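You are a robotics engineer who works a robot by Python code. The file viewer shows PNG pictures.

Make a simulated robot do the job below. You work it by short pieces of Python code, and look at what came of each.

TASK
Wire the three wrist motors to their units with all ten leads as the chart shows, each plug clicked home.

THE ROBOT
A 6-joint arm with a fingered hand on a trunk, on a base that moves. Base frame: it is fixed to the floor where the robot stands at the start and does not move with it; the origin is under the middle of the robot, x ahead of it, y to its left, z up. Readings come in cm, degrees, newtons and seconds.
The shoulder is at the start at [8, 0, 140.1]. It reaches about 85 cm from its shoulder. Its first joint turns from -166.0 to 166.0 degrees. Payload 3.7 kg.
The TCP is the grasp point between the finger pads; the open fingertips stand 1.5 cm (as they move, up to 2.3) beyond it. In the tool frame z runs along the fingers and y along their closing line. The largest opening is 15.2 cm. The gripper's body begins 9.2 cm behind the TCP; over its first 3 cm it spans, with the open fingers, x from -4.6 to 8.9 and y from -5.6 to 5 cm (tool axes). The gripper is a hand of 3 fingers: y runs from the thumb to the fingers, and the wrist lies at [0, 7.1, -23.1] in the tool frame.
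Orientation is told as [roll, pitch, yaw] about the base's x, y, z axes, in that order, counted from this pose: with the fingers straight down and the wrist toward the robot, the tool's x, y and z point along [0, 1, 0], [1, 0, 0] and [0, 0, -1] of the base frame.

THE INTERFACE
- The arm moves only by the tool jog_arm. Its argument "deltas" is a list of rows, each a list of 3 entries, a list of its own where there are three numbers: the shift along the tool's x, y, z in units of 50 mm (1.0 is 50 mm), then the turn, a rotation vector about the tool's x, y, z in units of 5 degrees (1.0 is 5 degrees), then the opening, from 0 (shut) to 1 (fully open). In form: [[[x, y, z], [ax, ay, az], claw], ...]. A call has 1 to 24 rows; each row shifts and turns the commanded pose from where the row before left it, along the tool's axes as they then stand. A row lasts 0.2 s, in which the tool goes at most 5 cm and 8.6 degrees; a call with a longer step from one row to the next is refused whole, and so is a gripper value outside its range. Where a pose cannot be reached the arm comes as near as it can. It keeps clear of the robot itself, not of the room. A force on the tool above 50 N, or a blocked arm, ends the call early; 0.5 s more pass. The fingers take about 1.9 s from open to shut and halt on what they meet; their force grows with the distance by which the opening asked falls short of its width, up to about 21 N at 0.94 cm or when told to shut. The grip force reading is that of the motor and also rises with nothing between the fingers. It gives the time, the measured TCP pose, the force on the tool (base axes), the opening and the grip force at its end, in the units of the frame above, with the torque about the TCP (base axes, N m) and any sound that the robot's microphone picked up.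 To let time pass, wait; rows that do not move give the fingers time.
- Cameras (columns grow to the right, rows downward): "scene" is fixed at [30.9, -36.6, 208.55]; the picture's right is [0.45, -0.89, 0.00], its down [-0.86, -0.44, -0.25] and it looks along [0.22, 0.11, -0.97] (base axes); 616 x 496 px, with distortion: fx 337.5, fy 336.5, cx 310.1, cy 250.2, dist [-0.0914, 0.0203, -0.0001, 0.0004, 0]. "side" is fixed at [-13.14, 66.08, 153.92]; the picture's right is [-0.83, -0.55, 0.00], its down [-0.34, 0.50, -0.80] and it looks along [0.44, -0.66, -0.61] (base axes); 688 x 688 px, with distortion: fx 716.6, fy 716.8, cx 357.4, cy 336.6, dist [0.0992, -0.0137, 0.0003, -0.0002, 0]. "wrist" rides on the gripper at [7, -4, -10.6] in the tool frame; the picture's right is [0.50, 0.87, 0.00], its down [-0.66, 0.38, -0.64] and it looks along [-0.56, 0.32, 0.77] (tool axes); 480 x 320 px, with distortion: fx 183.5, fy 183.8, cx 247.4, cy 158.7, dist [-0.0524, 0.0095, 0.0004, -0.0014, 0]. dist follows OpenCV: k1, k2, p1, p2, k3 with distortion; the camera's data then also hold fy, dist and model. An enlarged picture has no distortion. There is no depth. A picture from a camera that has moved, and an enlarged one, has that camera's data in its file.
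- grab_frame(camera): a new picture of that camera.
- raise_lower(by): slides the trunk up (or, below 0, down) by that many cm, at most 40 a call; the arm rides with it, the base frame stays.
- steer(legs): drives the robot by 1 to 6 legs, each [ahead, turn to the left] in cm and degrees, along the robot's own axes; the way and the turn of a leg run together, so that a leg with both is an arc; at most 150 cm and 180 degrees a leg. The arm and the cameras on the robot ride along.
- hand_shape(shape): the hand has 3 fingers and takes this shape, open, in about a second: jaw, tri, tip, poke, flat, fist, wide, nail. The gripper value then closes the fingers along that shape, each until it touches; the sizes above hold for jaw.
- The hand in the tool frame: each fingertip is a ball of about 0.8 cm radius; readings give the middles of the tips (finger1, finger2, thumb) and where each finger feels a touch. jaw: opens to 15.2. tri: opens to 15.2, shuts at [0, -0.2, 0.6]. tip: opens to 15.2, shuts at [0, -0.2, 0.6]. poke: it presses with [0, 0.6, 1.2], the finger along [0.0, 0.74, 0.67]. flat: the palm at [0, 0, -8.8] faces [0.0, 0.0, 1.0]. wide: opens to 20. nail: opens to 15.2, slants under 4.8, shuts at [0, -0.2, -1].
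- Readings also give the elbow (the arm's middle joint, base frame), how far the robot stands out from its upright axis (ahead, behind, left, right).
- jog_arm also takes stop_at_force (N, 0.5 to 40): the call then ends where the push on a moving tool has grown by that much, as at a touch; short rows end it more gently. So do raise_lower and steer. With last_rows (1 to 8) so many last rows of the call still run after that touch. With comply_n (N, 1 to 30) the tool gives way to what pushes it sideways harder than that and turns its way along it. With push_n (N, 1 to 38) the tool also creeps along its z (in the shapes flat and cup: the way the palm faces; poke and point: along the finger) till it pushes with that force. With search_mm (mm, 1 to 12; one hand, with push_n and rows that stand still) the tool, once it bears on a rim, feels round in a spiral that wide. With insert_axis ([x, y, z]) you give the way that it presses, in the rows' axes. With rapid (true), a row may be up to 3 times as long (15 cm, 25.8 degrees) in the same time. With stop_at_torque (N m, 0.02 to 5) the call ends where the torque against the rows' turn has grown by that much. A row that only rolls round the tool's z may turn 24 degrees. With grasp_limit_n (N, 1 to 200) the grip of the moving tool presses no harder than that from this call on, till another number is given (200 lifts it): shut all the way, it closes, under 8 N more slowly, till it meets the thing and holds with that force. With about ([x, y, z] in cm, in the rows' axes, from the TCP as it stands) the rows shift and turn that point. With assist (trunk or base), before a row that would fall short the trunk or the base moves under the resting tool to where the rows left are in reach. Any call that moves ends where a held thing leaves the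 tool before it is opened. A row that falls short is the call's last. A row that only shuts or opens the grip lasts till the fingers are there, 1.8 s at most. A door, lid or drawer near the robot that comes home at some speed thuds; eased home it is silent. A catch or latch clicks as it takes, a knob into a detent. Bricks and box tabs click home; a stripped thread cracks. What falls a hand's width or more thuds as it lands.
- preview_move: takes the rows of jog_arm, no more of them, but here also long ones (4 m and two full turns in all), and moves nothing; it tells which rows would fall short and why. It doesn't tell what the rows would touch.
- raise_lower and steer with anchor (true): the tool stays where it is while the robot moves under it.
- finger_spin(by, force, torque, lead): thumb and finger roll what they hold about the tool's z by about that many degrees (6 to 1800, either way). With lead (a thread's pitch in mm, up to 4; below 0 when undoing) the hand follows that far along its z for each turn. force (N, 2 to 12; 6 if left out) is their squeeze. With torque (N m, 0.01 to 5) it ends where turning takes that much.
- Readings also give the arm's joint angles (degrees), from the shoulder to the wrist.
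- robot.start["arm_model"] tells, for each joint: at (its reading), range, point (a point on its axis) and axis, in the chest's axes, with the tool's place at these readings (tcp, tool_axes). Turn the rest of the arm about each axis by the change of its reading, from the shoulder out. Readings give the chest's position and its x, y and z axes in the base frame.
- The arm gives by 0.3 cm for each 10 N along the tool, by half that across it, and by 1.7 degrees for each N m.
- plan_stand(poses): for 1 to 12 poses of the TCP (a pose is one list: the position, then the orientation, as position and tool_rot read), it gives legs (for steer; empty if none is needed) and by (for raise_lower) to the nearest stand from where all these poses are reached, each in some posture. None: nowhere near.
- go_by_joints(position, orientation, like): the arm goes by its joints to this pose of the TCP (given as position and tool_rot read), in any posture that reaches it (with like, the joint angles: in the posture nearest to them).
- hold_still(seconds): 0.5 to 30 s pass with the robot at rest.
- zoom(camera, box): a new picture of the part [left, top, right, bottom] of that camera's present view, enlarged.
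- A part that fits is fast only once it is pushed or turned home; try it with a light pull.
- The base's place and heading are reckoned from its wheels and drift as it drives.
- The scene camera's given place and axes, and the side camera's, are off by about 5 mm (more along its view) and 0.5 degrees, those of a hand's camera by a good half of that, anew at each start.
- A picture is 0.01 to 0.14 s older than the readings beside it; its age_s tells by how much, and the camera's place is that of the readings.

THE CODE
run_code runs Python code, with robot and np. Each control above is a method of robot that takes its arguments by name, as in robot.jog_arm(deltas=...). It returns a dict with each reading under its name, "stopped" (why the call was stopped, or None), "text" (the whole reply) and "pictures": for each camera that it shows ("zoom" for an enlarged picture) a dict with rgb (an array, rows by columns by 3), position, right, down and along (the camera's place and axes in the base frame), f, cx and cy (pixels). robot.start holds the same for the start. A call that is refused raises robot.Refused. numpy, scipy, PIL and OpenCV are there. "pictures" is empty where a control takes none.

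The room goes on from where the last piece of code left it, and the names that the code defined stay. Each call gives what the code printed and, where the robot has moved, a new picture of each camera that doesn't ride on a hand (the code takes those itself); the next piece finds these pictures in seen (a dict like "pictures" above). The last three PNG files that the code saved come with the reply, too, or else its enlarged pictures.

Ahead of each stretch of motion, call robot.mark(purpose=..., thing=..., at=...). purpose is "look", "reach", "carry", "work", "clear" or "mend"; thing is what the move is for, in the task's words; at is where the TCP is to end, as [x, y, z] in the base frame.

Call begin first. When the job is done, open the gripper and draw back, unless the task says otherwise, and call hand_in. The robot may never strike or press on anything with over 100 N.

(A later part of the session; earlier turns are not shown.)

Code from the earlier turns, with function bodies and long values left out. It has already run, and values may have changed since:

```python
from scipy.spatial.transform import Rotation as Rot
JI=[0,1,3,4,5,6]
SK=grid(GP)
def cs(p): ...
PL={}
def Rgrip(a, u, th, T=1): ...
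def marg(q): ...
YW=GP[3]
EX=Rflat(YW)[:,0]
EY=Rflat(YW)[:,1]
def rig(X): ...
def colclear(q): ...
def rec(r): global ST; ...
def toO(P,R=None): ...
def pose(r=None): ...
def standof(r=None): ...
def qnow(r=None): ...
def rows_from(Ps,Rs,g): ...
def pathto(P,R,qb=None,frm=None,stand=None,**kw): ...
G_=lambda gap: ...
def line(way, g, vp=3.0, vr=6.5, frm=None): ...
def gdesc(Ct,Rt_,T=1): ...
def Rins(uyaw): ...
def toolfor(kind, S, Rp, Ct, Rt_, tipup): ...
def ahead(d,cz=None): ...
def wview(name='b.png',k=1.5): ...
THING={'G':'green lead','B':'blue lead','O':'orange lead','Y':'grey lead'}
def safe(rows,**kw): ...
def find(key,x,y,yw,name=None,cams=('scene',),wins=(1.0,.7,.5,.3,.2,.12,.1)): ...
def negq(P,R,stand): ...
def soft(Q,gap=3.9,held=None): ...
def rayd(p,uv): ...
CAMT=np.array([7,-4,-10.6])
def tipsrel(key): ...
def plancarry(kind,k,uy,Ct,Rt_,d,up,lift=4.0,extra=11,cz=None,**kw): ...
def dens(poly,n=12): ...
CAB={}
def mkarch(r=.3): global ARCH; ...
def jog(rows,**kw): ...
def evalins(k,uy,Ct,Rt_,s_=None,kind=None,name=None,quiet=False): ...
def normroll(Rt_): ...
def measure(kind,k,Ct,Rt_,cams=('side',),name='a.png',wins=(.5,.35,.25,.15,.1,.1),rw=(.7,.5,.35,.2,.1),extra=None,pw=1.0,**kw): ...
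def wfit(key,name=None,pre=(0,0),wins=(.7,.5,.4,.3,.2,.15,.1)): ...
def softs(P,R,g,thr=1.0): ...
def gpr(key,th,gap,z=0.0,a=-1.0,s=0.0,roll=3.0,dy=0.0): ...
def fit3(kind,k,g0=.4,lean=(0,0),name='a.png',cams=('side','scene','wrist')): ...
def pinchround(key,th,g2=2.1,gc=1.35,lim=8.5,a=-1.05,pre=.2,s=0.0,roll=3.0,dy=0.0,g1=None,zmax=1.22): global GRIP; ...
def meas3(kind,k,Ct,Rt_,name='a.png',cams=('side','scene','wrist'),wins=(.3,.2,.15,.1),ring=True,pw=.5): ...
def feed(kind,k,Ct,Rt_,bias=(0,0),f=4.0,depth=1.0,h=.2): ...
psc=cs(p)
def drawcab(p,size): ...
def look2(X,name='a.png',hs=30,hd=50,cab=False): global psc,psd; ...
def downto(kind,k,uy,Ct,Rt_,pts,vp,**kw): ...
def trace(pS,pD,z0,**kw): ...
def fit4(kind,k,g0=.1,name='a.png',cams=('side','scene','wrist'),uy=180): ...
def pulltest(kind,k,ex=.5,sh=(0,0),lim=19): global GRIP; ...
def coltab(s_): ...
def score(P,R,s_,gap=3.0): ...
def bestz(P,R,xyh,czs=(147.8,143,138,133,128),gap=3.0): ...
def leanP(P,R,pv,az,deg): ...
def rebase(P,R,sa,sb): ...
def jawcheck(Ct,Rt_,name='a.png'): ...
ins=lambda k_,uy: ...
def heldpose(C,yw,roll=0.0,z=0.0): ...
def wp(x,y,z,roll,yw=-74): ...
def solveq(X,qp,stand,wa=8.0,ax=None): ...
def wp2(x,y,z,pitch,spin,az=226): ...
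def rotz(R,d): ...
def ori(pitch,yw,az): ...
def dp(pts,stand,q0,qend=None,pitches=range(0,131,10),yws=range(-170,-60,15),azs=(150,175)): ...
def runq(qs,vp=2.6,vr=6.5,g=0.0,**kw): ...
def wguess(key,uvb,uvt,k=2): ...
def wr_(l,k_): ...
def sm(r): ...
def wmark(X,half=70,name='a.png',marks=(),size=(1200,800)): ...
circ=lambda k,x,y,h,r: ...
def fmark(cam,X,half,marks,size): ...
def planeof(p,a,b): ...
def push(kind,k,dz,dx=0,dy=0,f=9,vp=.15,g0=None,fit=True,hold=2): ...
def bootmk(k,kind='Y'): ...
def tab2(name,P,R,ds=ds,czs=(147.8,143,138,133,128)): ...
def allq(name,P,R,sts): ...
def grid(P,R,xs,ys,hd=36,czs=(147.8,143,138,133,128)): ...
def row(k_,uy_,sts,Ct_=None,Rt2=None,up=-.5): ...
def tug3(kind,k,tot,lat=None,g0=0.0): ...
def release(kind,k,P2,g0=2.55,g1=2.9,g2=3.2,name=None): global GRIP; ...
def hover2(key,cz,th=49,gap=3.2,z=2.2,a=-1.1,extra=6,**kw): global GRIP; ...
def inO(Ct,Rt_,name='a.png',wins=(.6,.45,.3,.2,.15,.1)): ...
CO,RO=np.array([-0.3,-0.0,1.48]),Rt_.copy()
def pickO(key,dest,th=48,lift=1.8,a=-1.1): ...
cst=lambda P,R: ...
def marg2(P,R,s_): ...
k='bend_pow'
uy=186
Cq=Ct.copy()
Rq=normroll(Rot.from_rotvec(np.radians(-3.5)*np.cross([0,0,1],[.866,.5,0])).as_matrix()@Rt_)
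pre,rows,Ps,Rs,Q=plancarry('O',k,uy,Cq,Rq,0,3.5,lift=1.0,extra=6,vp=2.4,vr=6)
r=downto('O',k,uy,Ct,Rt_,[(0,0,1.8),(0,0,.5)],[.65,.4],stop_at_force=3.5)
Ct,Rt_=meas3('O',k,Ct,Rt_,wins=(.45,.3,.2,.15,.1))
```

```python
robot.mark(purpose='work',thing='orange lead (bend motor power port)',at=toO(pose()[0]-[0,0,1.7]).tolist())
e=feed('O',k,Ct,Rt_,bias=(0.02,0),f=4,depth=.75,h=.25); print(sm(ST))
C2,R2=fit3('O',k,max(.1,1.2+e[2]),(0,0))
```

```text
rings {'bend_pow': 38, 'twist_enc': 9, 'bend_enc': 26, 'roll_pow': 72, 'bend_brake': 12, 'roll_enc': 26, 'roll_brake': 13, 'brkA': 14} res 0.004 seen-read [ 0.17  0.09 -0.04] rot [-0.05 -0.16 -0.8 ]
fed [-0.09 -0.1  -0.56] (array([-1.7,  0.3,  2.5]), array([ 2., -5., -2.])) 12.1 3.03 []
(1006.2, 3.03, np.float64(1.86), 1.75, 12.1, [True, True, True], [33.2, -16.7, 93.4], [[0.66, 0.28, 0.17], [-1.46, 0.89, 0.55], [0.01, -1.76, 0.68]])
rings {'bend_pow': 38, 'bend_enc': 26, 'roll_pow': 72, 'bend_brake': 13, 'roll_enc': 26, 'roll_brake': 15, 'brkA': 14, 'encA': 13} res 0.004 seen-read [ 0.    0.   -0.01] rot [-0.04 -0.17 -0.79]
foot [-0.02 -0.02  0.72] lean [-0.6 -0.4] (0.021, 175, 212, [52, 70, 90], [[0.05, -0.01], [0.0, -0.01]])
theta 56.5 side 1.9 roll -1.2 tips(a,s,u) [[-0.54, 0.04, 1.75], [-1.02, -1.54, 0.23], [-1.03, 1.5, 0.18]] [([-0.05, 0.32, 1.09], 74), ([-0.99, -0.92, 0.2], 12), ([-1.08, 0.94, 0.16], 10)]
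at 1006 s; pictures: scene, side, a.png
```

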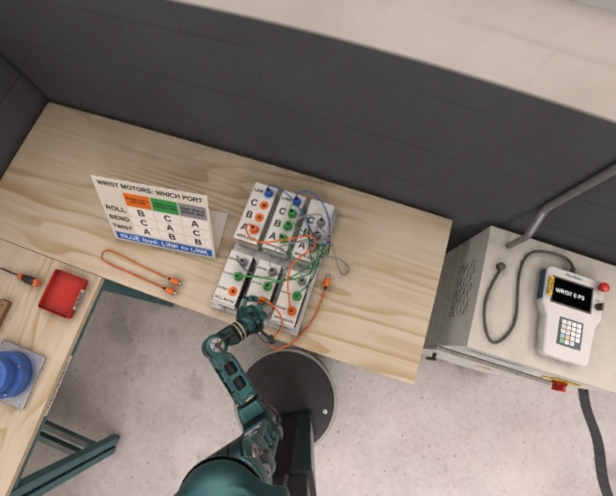

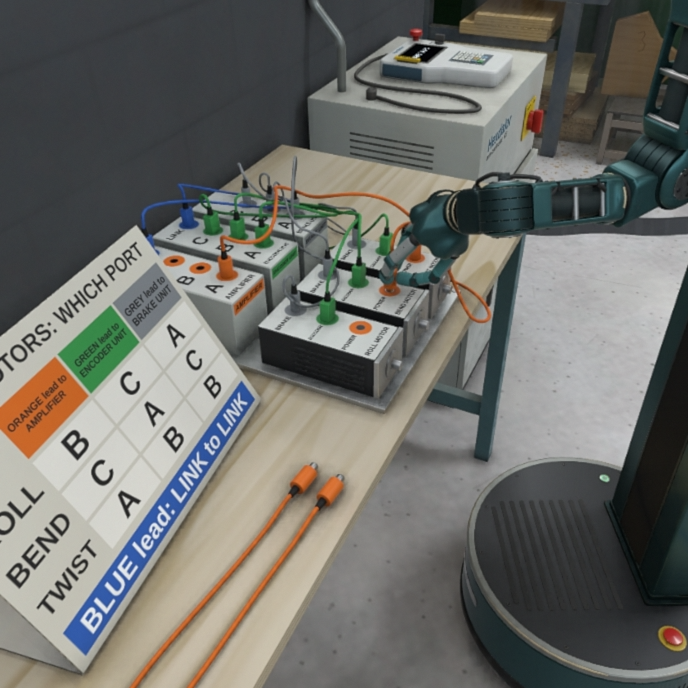

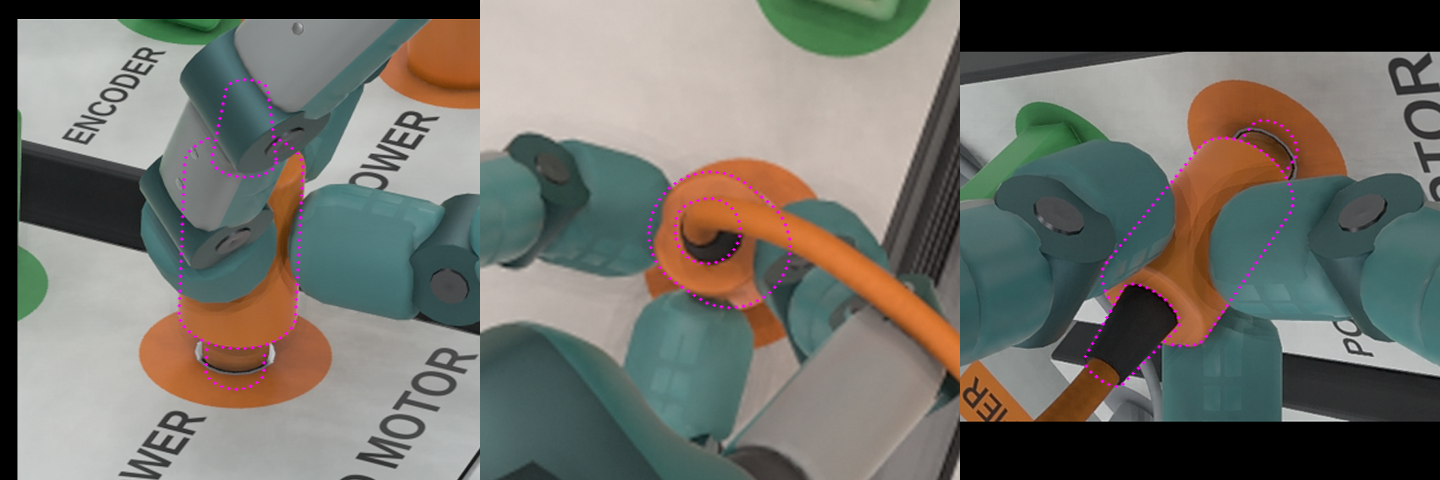

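```python
GRIP=G_(1.05)
C2,R2=push('O',k,1.38,0,0,f=14,g0=.05,vp=.16)
```

```text
push (array([-3. ,  0.2, 12.4]), array([-3.,  3., -2.])) ['heard: snap'] (1008.7, 3.03, np.float64(1.93), 1.79, 14.2, [True, True, True], [33.2, -16.8, 92.6], [[0.5, 0.34, 0.13], [-1.46, 0.89, 0.55], [0.01, -1.76, 0.68]])
rings {'bend_pow': 15, 'bend_enc': 23, 'roll_pow': 72, 'bend_brake': 11, 'roll_enc': 24, 'roll_brake': 32} res 0.004 seen-read [-0.03  0.05 -0.07] rot [ 0.06 -0.26 -0.7 ]
foot [-0.01 -0.01 -0.11] lean [-0.8  0.4] (0.017, 181, 200, [45, 68, 87], [[0.05, 0.02], [-0.02, -0.0]])
theta 56.4 side 1.0 roll -0.7 tips(a,s,u) [[-0.51, -0.08, 1.71], [-0.93, -1.53, 0.28], [-0.9, 1.5, 0.2]] [([-0.07, 0.37, 1.01], 70), ([-0.92, -1.02, 0.25], 14), ([-0.98, 0.91, 0.18], 11)]
at 1009 s; pictures: scene, side, a.png
```

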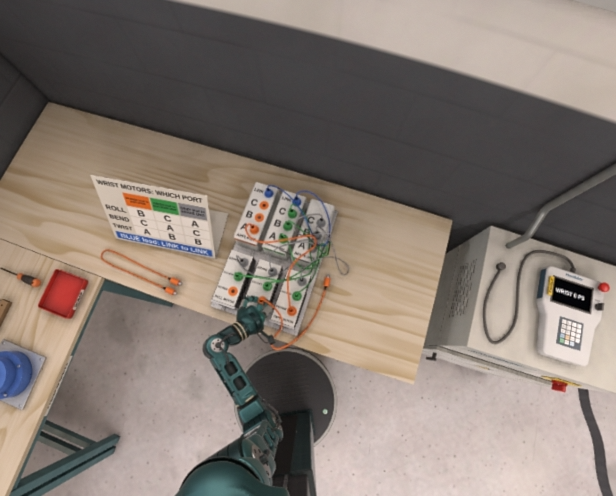

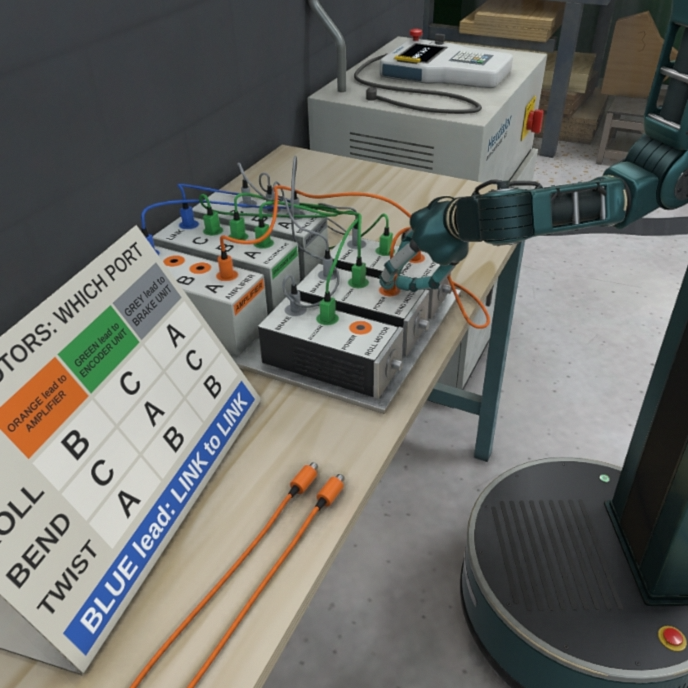

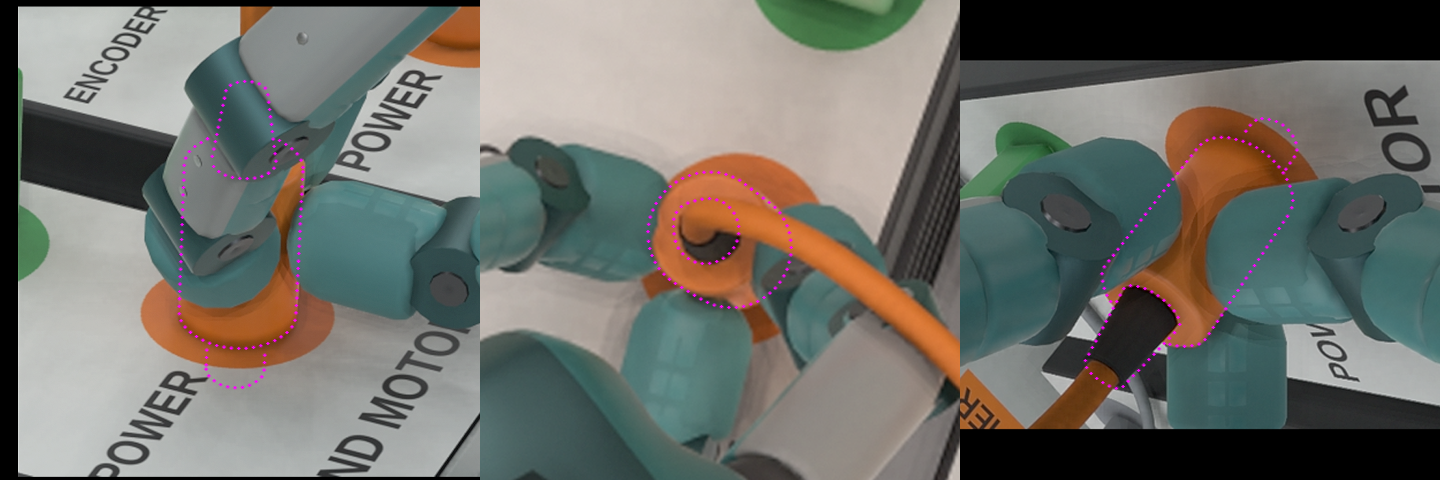

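```python
C2,R2=tug3('O',k,1.07,lat=(-.03,0))
```

```text
tug [-1.81, 0.71, -7.48] [] (1010.4, 3.03, np.float64(1.95), 1.73, 13.7, [True, True, True], [33.4, -16.6, 92.9], [[0.5, 0.34, 0.13], [-1.46, 0.89, 0.55], [0.01, -1.76, 0.68]])
rings {'bend_pow': 17, 'bend_enc': 24, 'roll_pow': 72, 'bend_brake': 16, 'roll_enc': 24, 'roll_brake': 35} res 0.004 seen-read [-0.03 -0.07 -0.08] rot [ 0.1  -0.2  -0.79]
foot [-0.  -0.  -0.1] lean [1.2 0.7] (0.02, 168, 198, [49, 60, 89], [[0.04, 0.01], [-0.02, -0.0]])
theta 55.2 side 1.1 roll -0.7 tips(a,s,u) [[-0.67, -0.08, 1.72], [-1.11, -1.53, 0.29], [-1.09, 1.5, 0.22]] [([-0.19, 0.28, 0.97], 74), ([-1.08, -0.97, 0.28], 16), ([-1.11, 0.97, 0.17], 10)]
at 1010 s; pictures: scene, side, a.png
```

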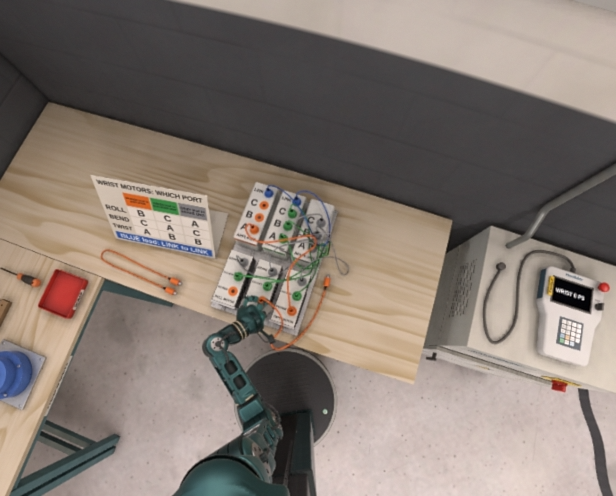

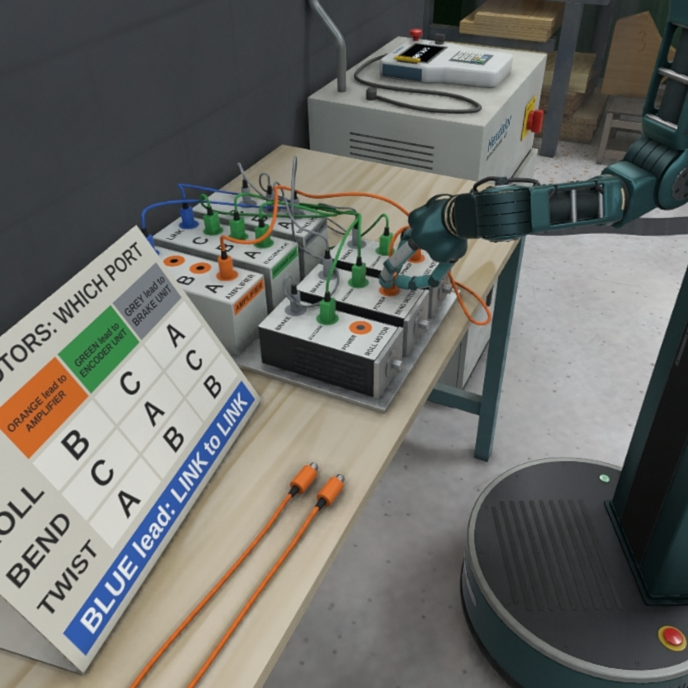

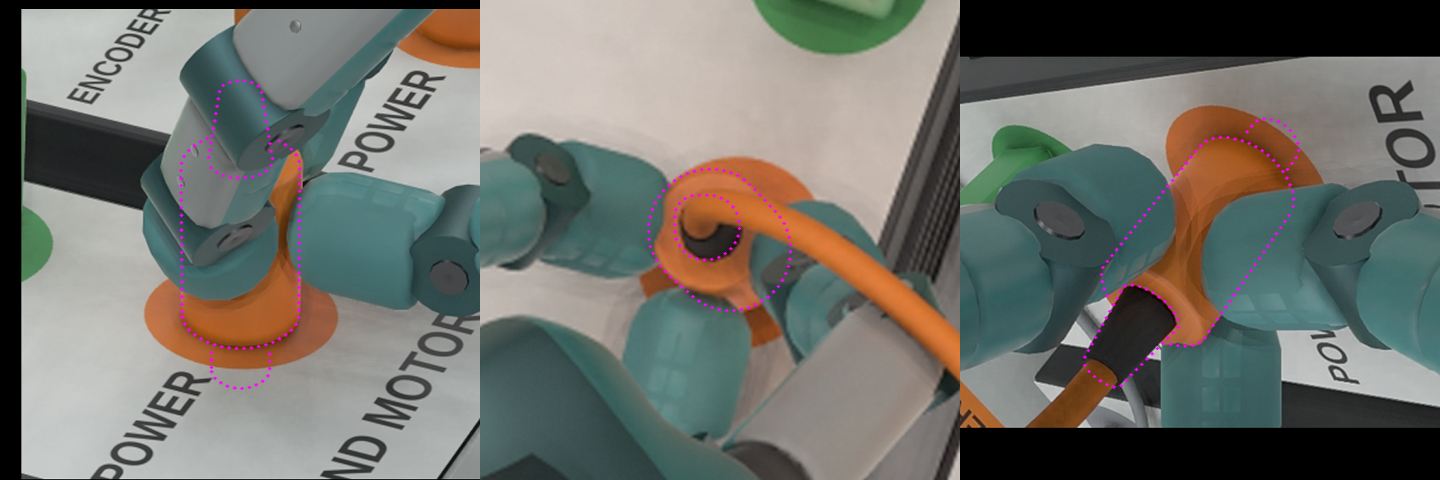

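```python
look2(np.array([31,-23,94]),'a.png',hs=42,hd=65); wview('b.png',2)
p=cs(robot.grab_frame(camera='scene')['pictures']['scene']); o,v=rayd(p,np.array([326,282.])); X=o+v*(83.4-o[2])/v[2]; print(X)
find('O2b',X[0],X[1],15,'c.png'); print(PL['O2b'],rig(PL['O2b'][1][None]))
```

```text
[ 52.56 -33.09  83.4 ]
O2b moved [ 0.11 -0.22  0.  ] yaw 15.0 -> 12.9 (0.015, 142, 154, [154], [])
('O', array([ 52.67, -33.31,  83.4 ]), 12.933674454355478) [[  9.26 -19.43  83.4 ]]
at 1010 s; pictures: a.png, b.png, c.png
```

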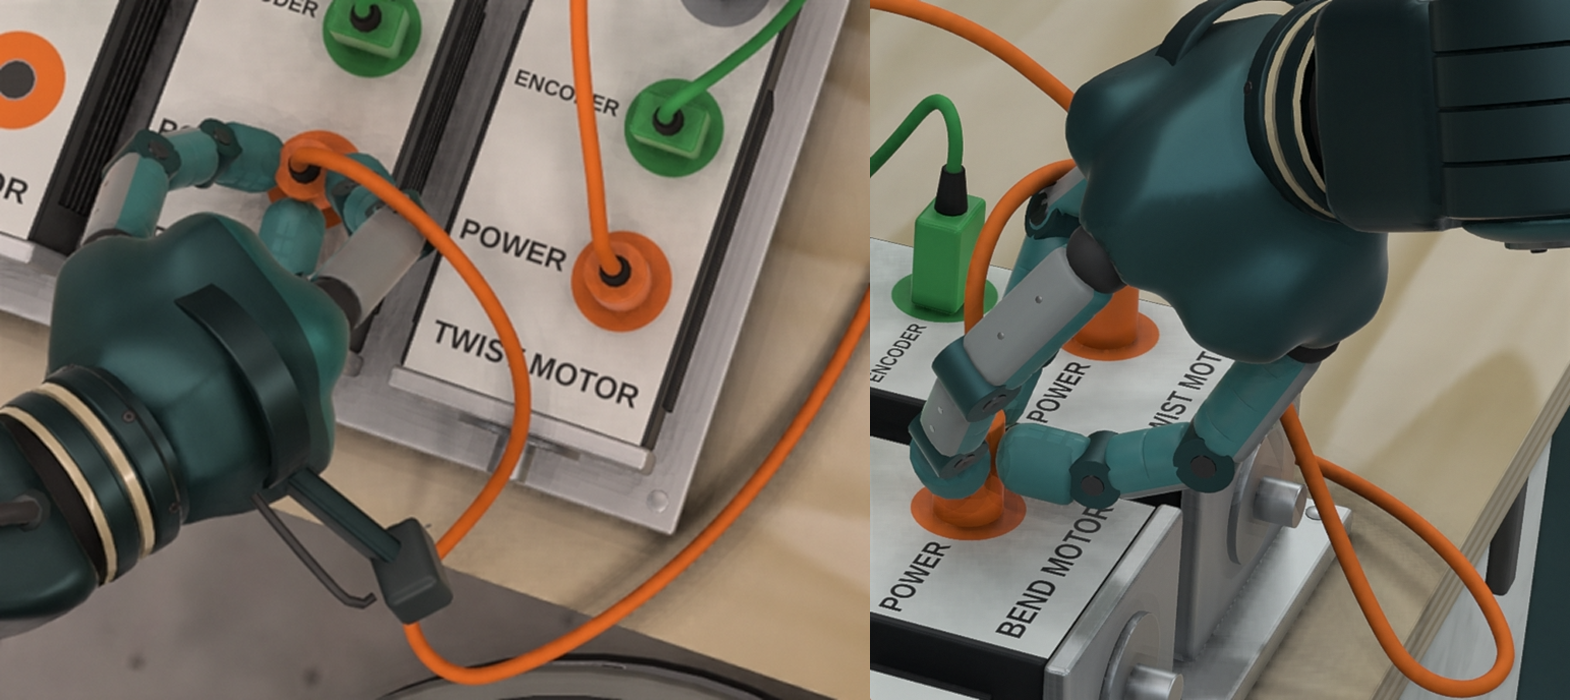

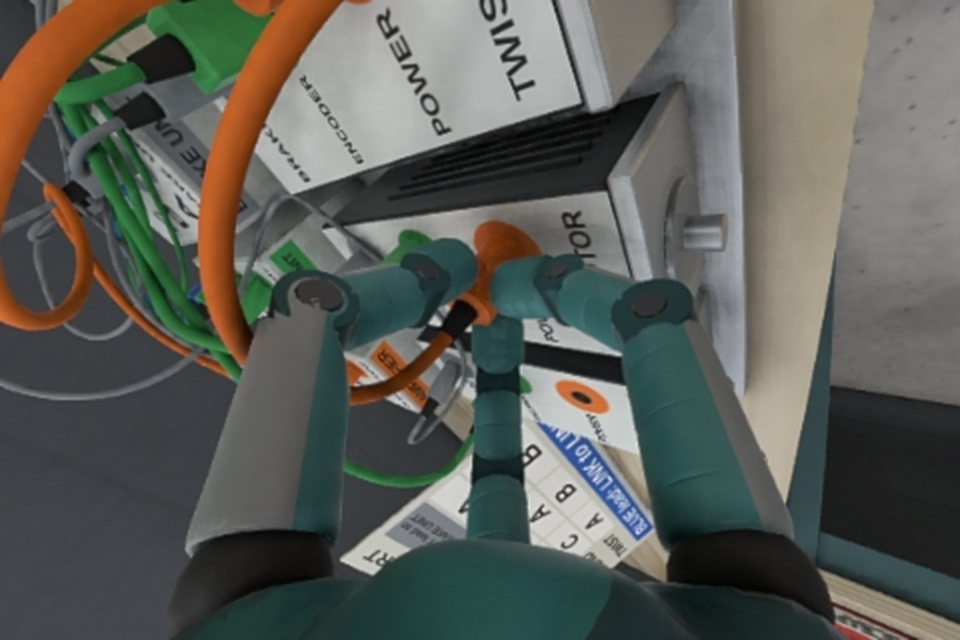

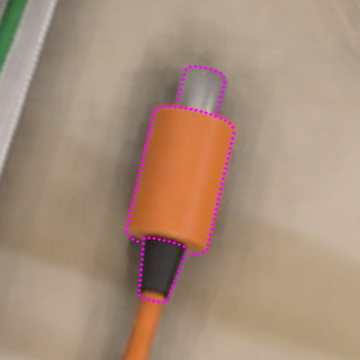

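```python
P0_,R_=pose(); P2=P0_-EX*5.5+EY*1.2+[0,0,3.0]; q=negq(P2,R_,standof()); print(q.round(),colclear(q))
r=release('O','bend_pow',P2,name='orange lead (bend motor power port)')
look2(np.array([38,-27,90]),'a.png',hs=55,hd=85)
find('O2b',*PL['O2b'][1][:2],PL['O2b'][2],'c.png'); print(PL['O2b'],rig(PL['O2b'][1][None]))
```

```text
[ -36.  -11.    0.  114.  -65. -103.  -67.] 4.245439613805527
released [0.1, -0.4, 0.1] [] None
O2b moved [ 0. -0.  0.] yaw 12.9 -> 13.0 (0.015, 145, 155, [155], [])
('O', array([ 52.67, -33.32,  83.4 ]), 12.97397401443613) [[  9.26 -19.43  83.4 ]]
at 1013 s; pictures: scene, side, a.png, c.png
```

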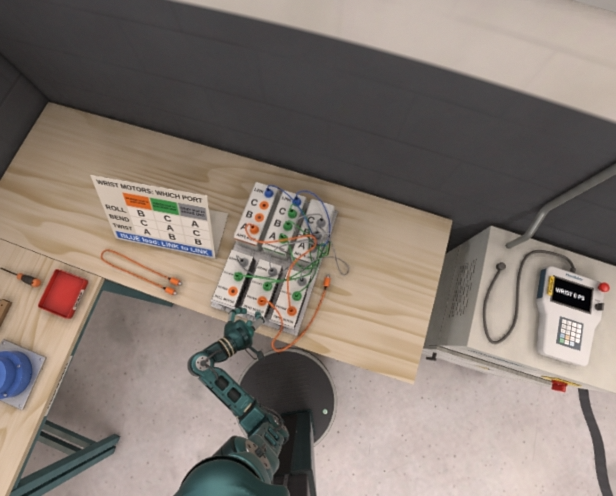

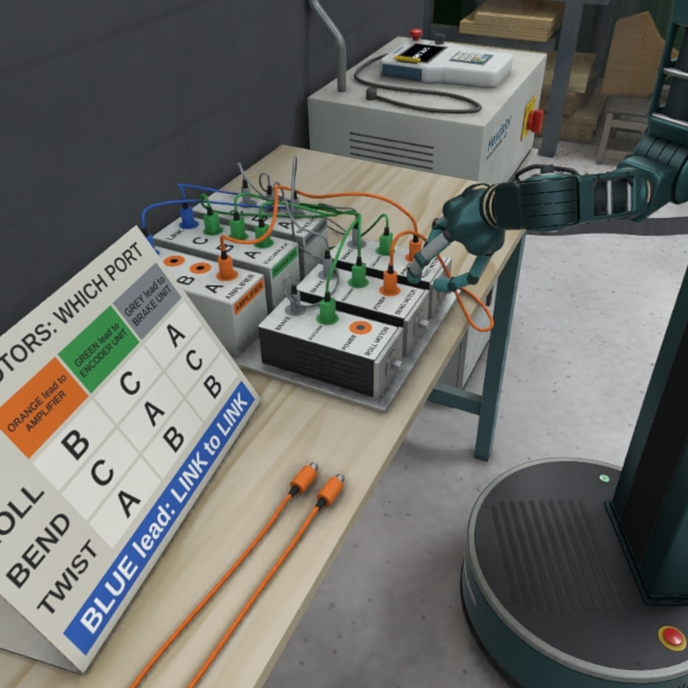

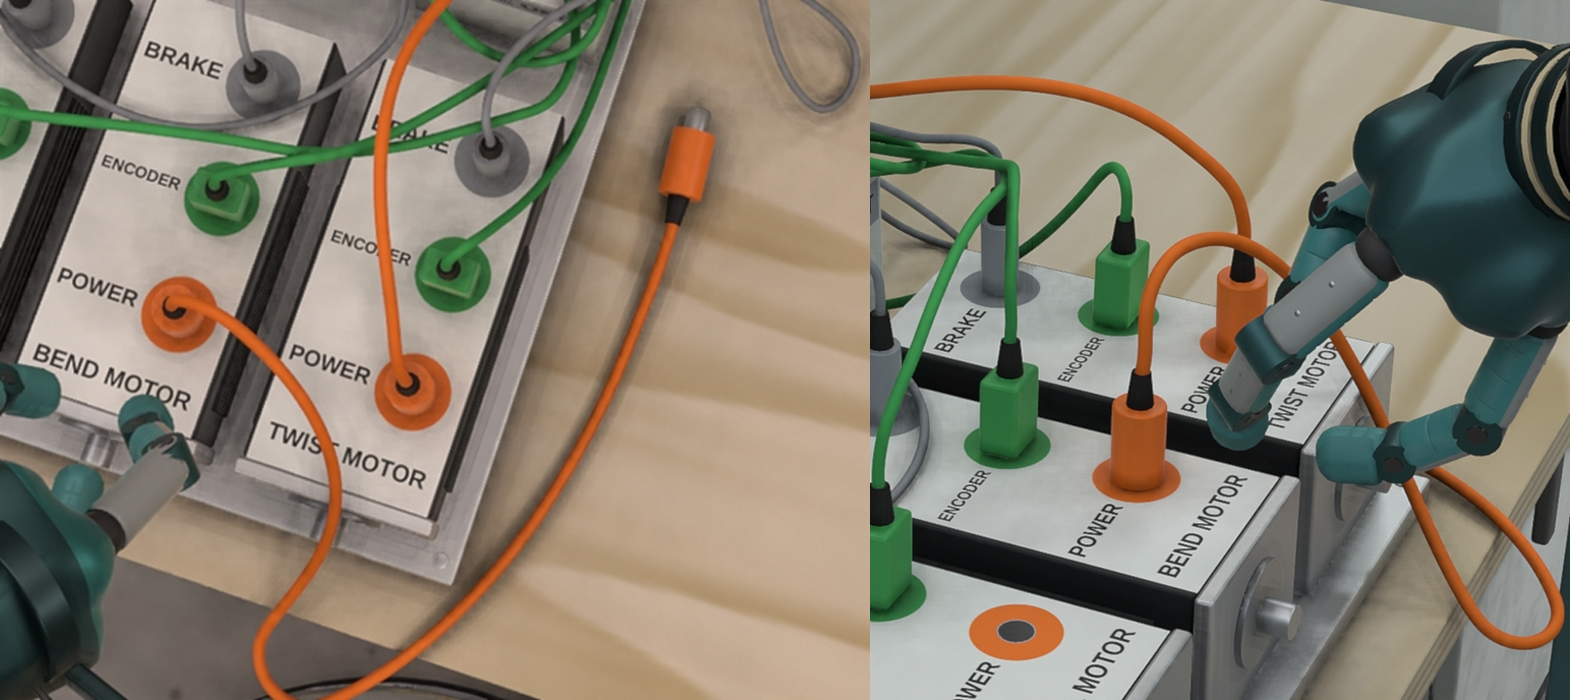

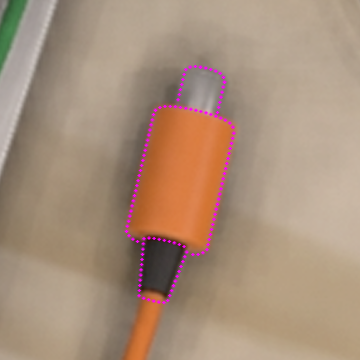

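```python
kx=psc['rgb'].shape[1]/870
def sxy(uv,z): o,v=rayd(psc,np.array(uv)*kx-.5); return o+v*(z-o[2])/v[2]
print('plate',rig(np.array([sxy((455,585),83.4),sxy((590,170),83.4)])),'motor top edge',rig(np.array([sxy((437,520),90.4),sxy((562,140),90.4)])))
key='O2b'; PL[key]=('O',PL[key][1]+[.3,.1,0],PL[key][2])
CAB['O2']=np.array([(35.2,-16.2,95),(35,-17,98),(34,-19.5,100),(32,-23,98),(29,-25.5,92),(25,-26,86),(22,-26,82),(23,-30,82),(30,-34,83),(40,-35.5,83)],float); mkarch()
for th in (44,50):
  for dy_,ro in ((0,2.5),(0,7),(8,2.5),(8,7),(14,5)):
    P,R=gpr(key,th,2.9,-.3,-1.1,0,ro,dy_); q=negq(P,R,standof())
    print(th,dy_,ro,softs(P,R,2.9,1.5),None if q is None else (q.round().astype(int),round(marg(q))),(P+R@CAMT).round(1))
```

```text
plate [[-12.61 -15.14  83.4 ]
 [  7.64 -15.07  83.4 ]] motor top edge [[-10.25 -13.75  90.4 ]
 [  7.42 -13.69  90.4 ]]
44 0 2.5 ({'G3': (1.0, 20), 'G2': (1.5, 20), 'Yq0': (0.6, 20)}, {'table': (-0.4, 6), 'motors': (-0.1, 15), 'twist_enc': (1.5, 20), 'twist_brake': (0.3, 20)}) (array([ 48,  16,   0,  61,  43, -78,  13]), 37) [ 46.5 -28.1  95.1]
44 0 7 ({'G3': (0.4, 20), 'Yq0': (1.4, 20)}, {'table': (-0.5, 6), 'motors': (0.2, 15), 'twist_brake': (1.2, 20)}) (array([ 50,  18,   0,  56,  46, -80,  10]), 35) [ 46.7 -29.   95.6]
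44 8 2.5 ({'G3': (1.0, 20)}, {'table': (-0.4, 6), 'motors': (0.8, 15), 'twist_enc': (1.4, 20), 'twist_brake': (1.4, 20)}) (array([ 49,  20,   0,  54,  41, -83,   4]), 32) [ 45.9 -29.   95.1]
44 8 7 ({'G3': (0.8, 20)}, {'table': (-0.5, 6), 'motors': (1.1, 15)}) (array([ 51,  23,   0,  48,  45, -84,   1]), 31) [ 46.2 -29.9  95.6]
44 14 5 ({'G3': (1.2, 20)}, {'table': (-0.5, 6), 'motors': (1.6, 13)}) (array([ 51,  25,   0,  44,  42, -86,  -4]), 28) [ 45.7 -30.3  95.4]
50 0 2.5 ({'G3': (1.2, 20)}, {'table': (-0.4, 6), 'motors': (-0.1, 15), 'twist_enc': (0.4, 20), 'twist_brake': (1.0, 20)}) (array([ 49,  13,   0,  61,  46, -74,   6]), 41) [ 45.3 -28.3  94.7]
50 0 7 ({'G3': (1.0, 20)}, {'table': (-0.6, 6), 'motors': (0.1, 15), 'twist_enc': (1.3, 20), 'twist_brake': (1.7, 20)}) (array([ 51,  15,   0,  57,  50, -76,   4]), 39) [ 45.5 -29.2  95.1]
50 8 2.5 ({}, {'table': (-0.4, 6), 'motors': (0.9, 15), 'twist_enc': (0.8, 20)}) (array([ 51,  17,   0,  55,  45, -79,  -3]), 36) [ 44.7 -29.4  94.7]
50 8 7 ({}, {'table': (-0.6, 6), 'motors': (1.1, 15), 'twist_enc': (1.8, 20)}) (array([ 53,  20,   0,  49,  49, -81,  -5]), 33) [ 45.1 -30.3  95.1]
50 14 5 ({}, {'table': (-0.5, 6), 'motors': (1.6, 13), 'twist_enc': (2.0, 20)}) (array([ 53,  23,   0,  44,  46, -83, -11]), 28) [ 44.6 -30.8  94.9]
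at 1013 s; pictures: none, as the robot has not moved
```

```python
Cq=np.array([-.3,-.05,1.6]); Rq=normroll(Rgrip(np.array([1.,0,0]),np.array([0,0,1.]),54.5).T)
for uy_ in (180,195,210,225,240):
    P,R=toolfor('O',SK['ampC'],Rins(YW+uy_),Cq,Rq,-1.25); print(uy_,softs(P,R,1.9,1.0),(P+R@CAMT).round(1))
    row('ampC',uy_,[ahead(0,c) for c in (140,136,132,128)],Cq,Rq)
    row('ampC',uy_,[(12,-18,80,147.5),(8,-22,70,147.5),(6,-26,60,145),(4,-30,55,142)],Cq,Rq)
```

```text
180 ({'O1': (0.3, 4)}, {'units': (0.0, 0), 'ampA': (-0.2, 3)}) [ 56.8  -9.1 102.4]
ampC      180                               |                              |                              | 11 -5 64 27 | -62 -74 -66    
ampC      180  34 60 12 82 | -55 -58 -81    | 34 45 20 71 | -59 -59 -74    | 34 30 25 68 | -59 -65 -73    | 34 21 32 62 | -60 -69 -73    
195 ({'G1': (0.9, 20)}, {'units': (0.0, 0), 'ampA': (0.9, 3)}) [ 59.3 -11.3 102.4]
ampC      195                               | 19 -2 53 35 | -60 -56 -72    | 31 -2 51 47 | -55 -61 -82    | 23 -2 52 54 | -52 -66 -89    
ampC      195  32 67 9 86 | -39 -42 -101    | 32 51 16 77 | -46 -43 -93    | 32 36 20 76 | -48 -50 -91    | 32 26 27 72 | -49 -55 -90    
210 ({'G3': (0.0, 20), 'Yp': (0.4, 20)}, {'units': (0.0, 0)}) [ 62.3 -12.7 102.4]
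ampC      210  21 3 48 37 | -54 -38 -83     | 33 3 46 49 | -44 -45 -95     | 26 3 46 57 | -39 -51 -103    | 16 3 48 63 | -36 -57 -108    
ampC      210  33 74 10 86 | -9 -32 -136    | 33 58 16 77 | -20 -31 -124   | 33 42 19 78 | -27 -37 -116   | 32 32 24 76 | -31 -42 -112   
225 ({'Yp': (0.8, 20)}, {'units': (0.0, 0), 'ampL': (1.8, 12)}) [ 65.6 -13.3 102.4]
ampC      225  23 8 47 39 | -29 -25 -114    | 29 8 45 51 | -21 -34 -123    | 26 8 45 59 | -17 -42 -127    | 17 8 47 64 | -15 -49 -130    
ampC      225                               |  5 65 19 73 | 19 -29 -167    | 18 49 21 75 | 7 -32 -154     | 28 39 26 74 | -2 -35 -144    
240 ({}, {'units': (0.0, 0), 'ampL': (1.1, 13), 'encB': (1.8, 4)}) [ 68.9 -13.  102.4]
ampC      240                               | 11 13 49 43 | 13 -28 -161    | 15 13 49 52 | 10 -37 -157    | 17 13 50 58 | 9 -45 -155     
ampC      240  16 86 20 71 | 50 -44 156     | 14 70 25 63 | 48 -38 158     |  1 54 26 66 | 38 -37 171     |
at 1013 s; pictures: none, as the robot has not moved
```

```python
TH2,RO2,DY2=48,6,8
Pg,Rg=gpr(key,TH2,2.9,2.1,-1.1,0,RO2,DY2)
PAD=2.5; Ps,Rs,Q=pathto(Pg,Rg,qb=negq(Pg,Rg,standof()),gap=3.0,extra=6,hm=2.6,vr=7); PAD=2
print(np.c_[Ps,Ps+Rs@CAMT,Q[:,JI],soft(Q,3),[colclear(q) for q in Q]].round().astype(int))
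```

```text
rows 30 len 53 arm clr 15.2 hand clr 1.0 margin 4.7 zmax 108 q [ -36.  -11.    0.  114.  -66. -103.  -67.] [ 52.  18.   0.  60.  46. -87.   3.]
[[  28  -16   96   21  -25  103  -36  -11  114  -66 -103  -67    2    4]
 [  28  -16   97   21  -25  103  -36  -11  115  -65 -103  -65    2    4]
 [  28  -16   98   20  -25  103  -36  -12  118  -63 -105  -60    2    3]
 [  28  -16   99   19  -25  103  -35  -13  121  -62 -106  -54    2    3]
 [  28  -16  100   19  -25  103  -35  -14  124  -60 -107  -49    3    2]
 [  29  -16  101   19  -25  103  -34  -15  127  -58 -107  -44    3    2]
 [  29  -17  102   18  -25  103  -33  -16  129  -56 -107  -39    3    2]
 [  30  -17  103   19  -24  103  -31  -16  131  -54 -108  -34    3    1]
 [  30  -17  104   19  -24  103  -29  -16  133  -52 -108  -29    3    1]
 [  31  -18  105   19  -23  104  -26  -16  135  -50 -108  -24    3    1]
 [  32  -19  106   20  -23  104  -24  -16  136  -48 -108  -20    3    1]
 [  33  -20  107   20  -23  105  -21  -16  137  -45 -108  -16    3    1]
 [  34  -21  107   21  -22  105  -17  -16  139  -43 -108  -12    4    1]
 [  35  -22  108   22  -23  106  -13  -16  140  -40 -108   -8    4    1]
 [  36  -24  108   22  -23  106   -9  -16  141  -37 -108   -5    3    1]
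 [  36  -26  108   23  -23  107   -4  -16  142  -33 -108   -2    3    1]
 [  37  -28  108   24  -24  107    2  -15  142  -28 -108    0    3    1]
 [  38  -29  108   26  -25  107    9  -14  142  -23 -108    2    3    2]
 [  39  -31  107   27  -25  107   16  -13  141  -17 -108    4    3    3]
 [  40  -32  106   29  -26  107   23  -11  138  -10 -108    5    3    4]
 [  42  -33  105   31  -26  107   29   -8  135   -2 -108    6    4    5]
 [  43  -34  104   33  -27  107   35   -6  130    5 -108    7    4    7]
 [  45  -35  102   34  -28  107   40   -3  125   12 -108    8    4    8]
 [  46  -36  101   36  -29  107   45    0  119   19 -108    8    3    9]
 [  47  -36   99   38  -30  106   49    4  111   25 -107    8    3   10]
 [  49  -37   97   40  -31  105   52    7  103   31 -106    8    3   11]
 [  50  -37   95   41  -32  104   54   10   93   36 -104    7    3   12]
 [  51  -37   93   43  -32  103   55   12   83   40 -100    7    3   13]
 [  52  -36   91   44  -32  101   55   15   73   43  -96    5    2   13]
 [  52  -34   88   45  -31   99   53   17   63   45  -89    4    0   15]
 [  52  -34   87   45  -30   98   52   18   60   46  -87    3    0   15]]
at 1013 s; pictures: none, as the robot has not moved
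```

```python
way=np.array([[28,-16,96],[31,-15,103],[38,-17,108],[46,-25,109],[51,-35,103],[53,-37,94],[52.5,-34,87]]); W_=dens(way,12)
cst=lambda P,R:.8*np.linalg.norm(P[:,None]-W_[None],axis=2).min(1)
PAD=2.5; Ps,Rs,Q=pathto(Pg,Rg,qb=negq(Pg,Rg,standof()),gap=3.0,extra=6,hm=2.6,vr=7,cost=cst); PAD=2
print(np.c_[Ps,Ps+Rs@CAMT,Q[:,JI],soft(Q,3),[colclear(q) for q in Q],Rs[:,2,2]*100].round().astype(int))
```

```text
rows 29 len 60 arm clr 15.2 hand clr 1.0 margin 6.1 zmax 110 q [ -36.  -11.    0.  114.  -66. -103.  -67.] [ 52.  18.   0.  60.  46. -87.   3.]
[[  28  -16   96   21  -25  103  -36  -11  114  -66 -103  -67    2    4  -83]
 [  28  -16   96   21  -25  103  -35  -11  115  -64 -103  -66    2    4  -84]
 [  28  -16   96   20  -25  102  -33  -11  118  -59 -105  -63    2    4  -85]
 [  28  -16   97   20  -25  102  -31  -11  120  -55 -106  -60    2    4  -85]
 [  28  -16   97   19  -25  102  -28  -11  123  -50 -107  -58    3    4  -85]
 [  28  -16   97   19  -25  102  -25  -12  125  -45 -108  -55    3    3  -84]
 [  28  -16   98   19  -24  102  -21  -12  128  -40 -108  -53    3    3  -83]
 [  28  -15   99   19  -24  102  -18  -13  130  -34 -108  -50    3    3  -80]
 [  28  -15  100   18  -24  103  -14  -13  132  -29 -108  -47    3    2  -77]
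 [  29  -15  101   18  -23  103  -10  -13  135  -23 -108  -45    2    2  -73]
 [  29  -15  102   18  -23  104   -6  -13  137  -17 -108  -42    2    2  -69]
 [  29  -15  103   18  -22  105   -2  -13  138  -12 -108  -40    3    2  -64]
 [  30  -15  105   19  -22  106    3  -13  140   -6 -108  -37    2    2  -59]
 [  32  -15  106   20  -21  107    8  -12  141   -1 -108  -35    2    3  -53]
 [  34  -16  108   22  -21  108   13  -10  141    4 -108  -32    2    4  -48]
 [  37  -17  109   24  -21  109   19   -8  139    9 -108  -29    3    5  -44]
 [  39  -19  109   26  -22  110   25   -5  136   14 -108  -27    4    7  -40]
 [  42  -21  110   29  -23  110   31   -2  133   18 -108  -24    3    8  -38]
 [  45  -24  110   31  -24  111   36    0  129   23 -108  -22    3    9  -37]
 [  47  -26  109   33  -26  111   42    2  125   27 -108  -19    2   10  -37]
 [  48  -29  108   35  -28  111   46    4  120   30 -108  -17    3   11  -38]
 [  49  -31  106   37  -30  110   50    6  114   33 -107  -15    3   11  -40]
 [  50  -33  105   38  -31  109   53    8  108   36 -106  -13    4   11  -42]
 [  51  -35  102   40  -32  108   55   10  102   38 -105  -10    3   12  -45]
 [  52  -36  100   41  -33  107   56   11   95   40 -103   -8    3   12  -48]
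 [  52  -37   97   42  -33  105   57   13   87   42 -101   -6    4   12  -52]
 [  53  -37   94   43  -33  103   57   14   79   43  -98   -4    4   13  -56]
 [  53  -36   91   44  -32  101   55   16   71   45  -93   -1    2   14  -60]
 [  52  -34   88   45  -31   98   53   17   63   46  -88    2    0   15  -65]
 [  52  -34   87   45  -30   98   52   18   60   46  -87    3    0   15  -67]]
at 1013 s; pictures: none, as the robot has not moved
```

```python
robot.mark(purpose='reach',thing=THING['O'],at=toO(Pg-[0,0,2.3]).tolist())
r=safe(rows_from(Ps,Rs,G_(2.9))); GRIP=G_(2.9); print(r['force'],pose()[0]-Pg,qnow(),r.get('touch'))
wfit('O2b','a.png',wins=(.8,.6,.45,.3,.2,.15,.1)); print(tipsrel(key)); wview('b.png',2)
look2(np.array([46,-30,92]),'c.png',hs=42,hd=65)
```

```text
[0.3, -0.1, 0.5] [-0.05 -0.05  0.13] [ 52.   17.3   0.   60.7  45.9 -86.8   3.5] None
O2b moved [-0.13  0.18  0.  ] yaw 13.0 -> 12.8 (0.009, 97, 100, [100], [])
[[1.24, -0.4, 5.82], [-0.8, -2.36, 3.03], [-1.34, 1.54, 3.52]]
at 1020 s; pictures: scene, side, a.png, b.png, c.png
```

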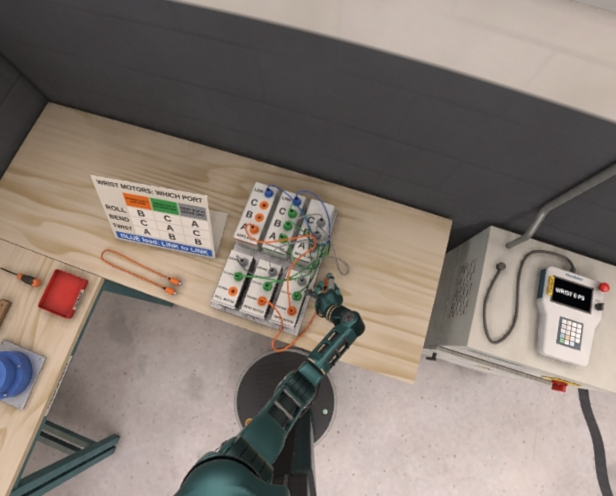

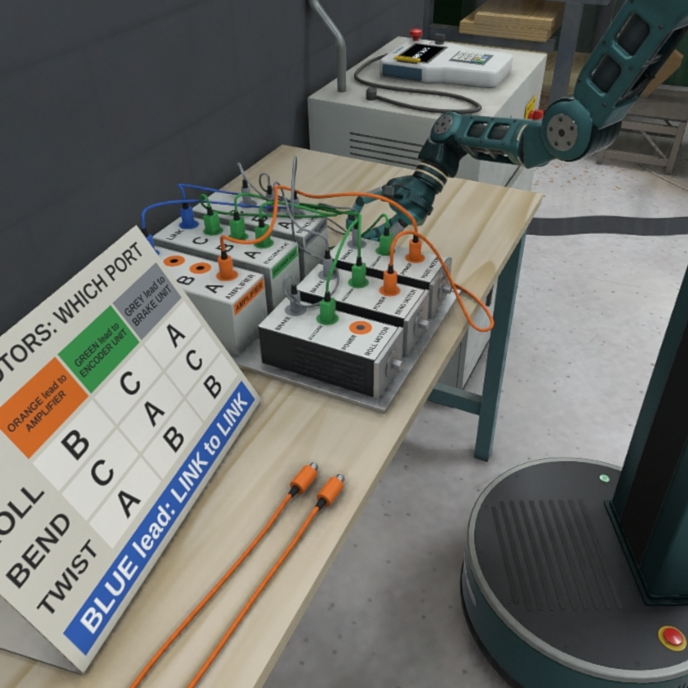

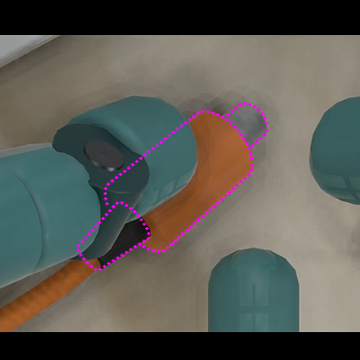

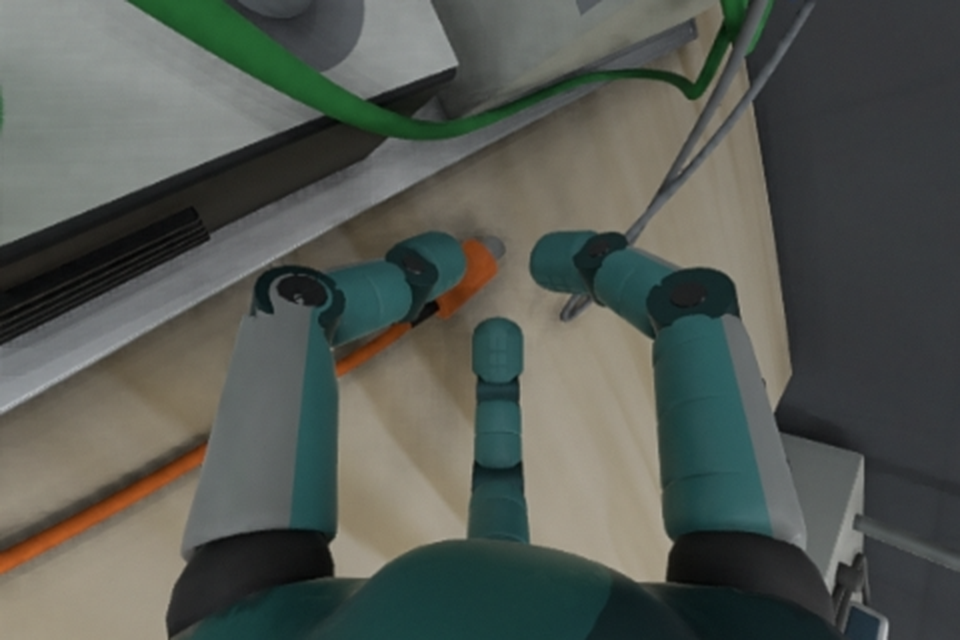

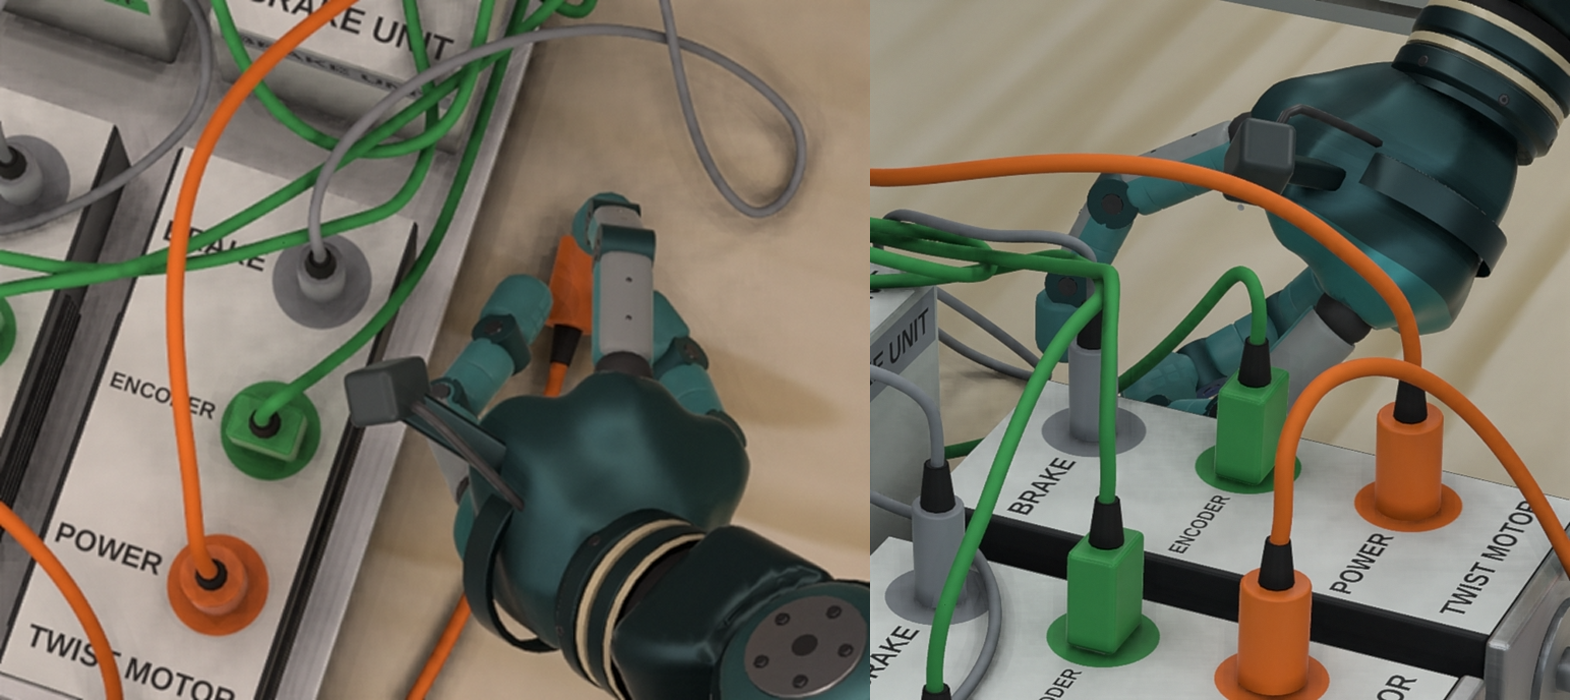

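```python
r=jog(line([gpr(key,TH2,2.9,.55,-1.1,0,RO2,DY2)],G_(2.9),vp=.55),stop_at_force=2.5); print(r['force'],r.get('touch'))
wfit(key,'b.png',wins=(.4,.3,.2,.15,.1)); print(tipsrel(key))
if not r['stopped']:
    ok=pinchround(key,TH2,g2=2.9,gc=1.5,lim=12,a=-1.1,dy=DY2,pre=.2,roll=RO2-1)
    if ok:
        robot.mark(purpose='carry',thing='orange lead (amplifier port C)',at=toO(SK['ampC']+[0,0,3]).tolist())
        P_,R_=pose(); r=jog(line([(P_+[0,-.4,1.8],R_)],0.0,vp=.6)); print(r['force'],sm(r),qnow())
        Ct,Rt_=inO(CO,RO)
```

```text
[0.5, -0.3, -0.8] None
O2b moved [-0.09 -0.06  0.  ] yaw 12.8 -> 13.1 (0.019, 108, 129, [129], [])
[[1.28, -0.12, 3.99], [-0.76, -2.07, 1.2], [-1.29, 1.83, 1.69]]
STOPPED: stopped in row 7: the force on the tool changed by as much as was aske
[[1.26, -0.1, 3.43], [-0.72, -2.02, 0.83], [-1.29, 1.78, 0.99]] [0.3, 0.0, 1.8] [None, [-2.68, 0.96, 1.05], None] 3.84
[[0.08, -0.11, 2.47], [-0.73, -1.66, 0.65], [-1.08, 1.34, 0.91]] [0.26, -0.79, 3.1] [[0.39, 0.8, 1.11], [-1.28, 0.48, 0.59], [-0.31, -1.17, 0.54]] 2.09 12.0 3.03
[-0.6, 1.2, -0.6] (1026.9, 3.03, np.float64(1.97), 2.09, 8.4, [True, True, True], [51.4, -33.9, 85.8], [[0.9, 0.47, 0.2], [-1.57, 0.86, 0.57], [-0.01, -1.74, 0.62]]) [ 51.9  17.6   0.   58.3  45.3 -85.1   1.6]
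in hand [-0.39  0.1   1.56] (0.008, 100, 100, [100], []) theta 49.9 side 5.9 roll 1.6 tips(a,s,u) [[-0.23, 0.35, 1.86], [-1.03, -1.36, 0.18], [-1.27, 1.66, 0.11]]
theta 49.9 side 5.9 roll -4.9 tips(a,s,u) [[-0.23, 0.14, 1.89], [-1.03, -1.37, 0.03], [-1.27, 1.64, 0.29]] [([0.37, -0.18, 1.12], 81), ([-1.04, -0.9, 0.06], 4), ([-1.28, 1.05, 0.3], 16)]
at 1027 s; pictures: scene, side, b.png, a.png
```

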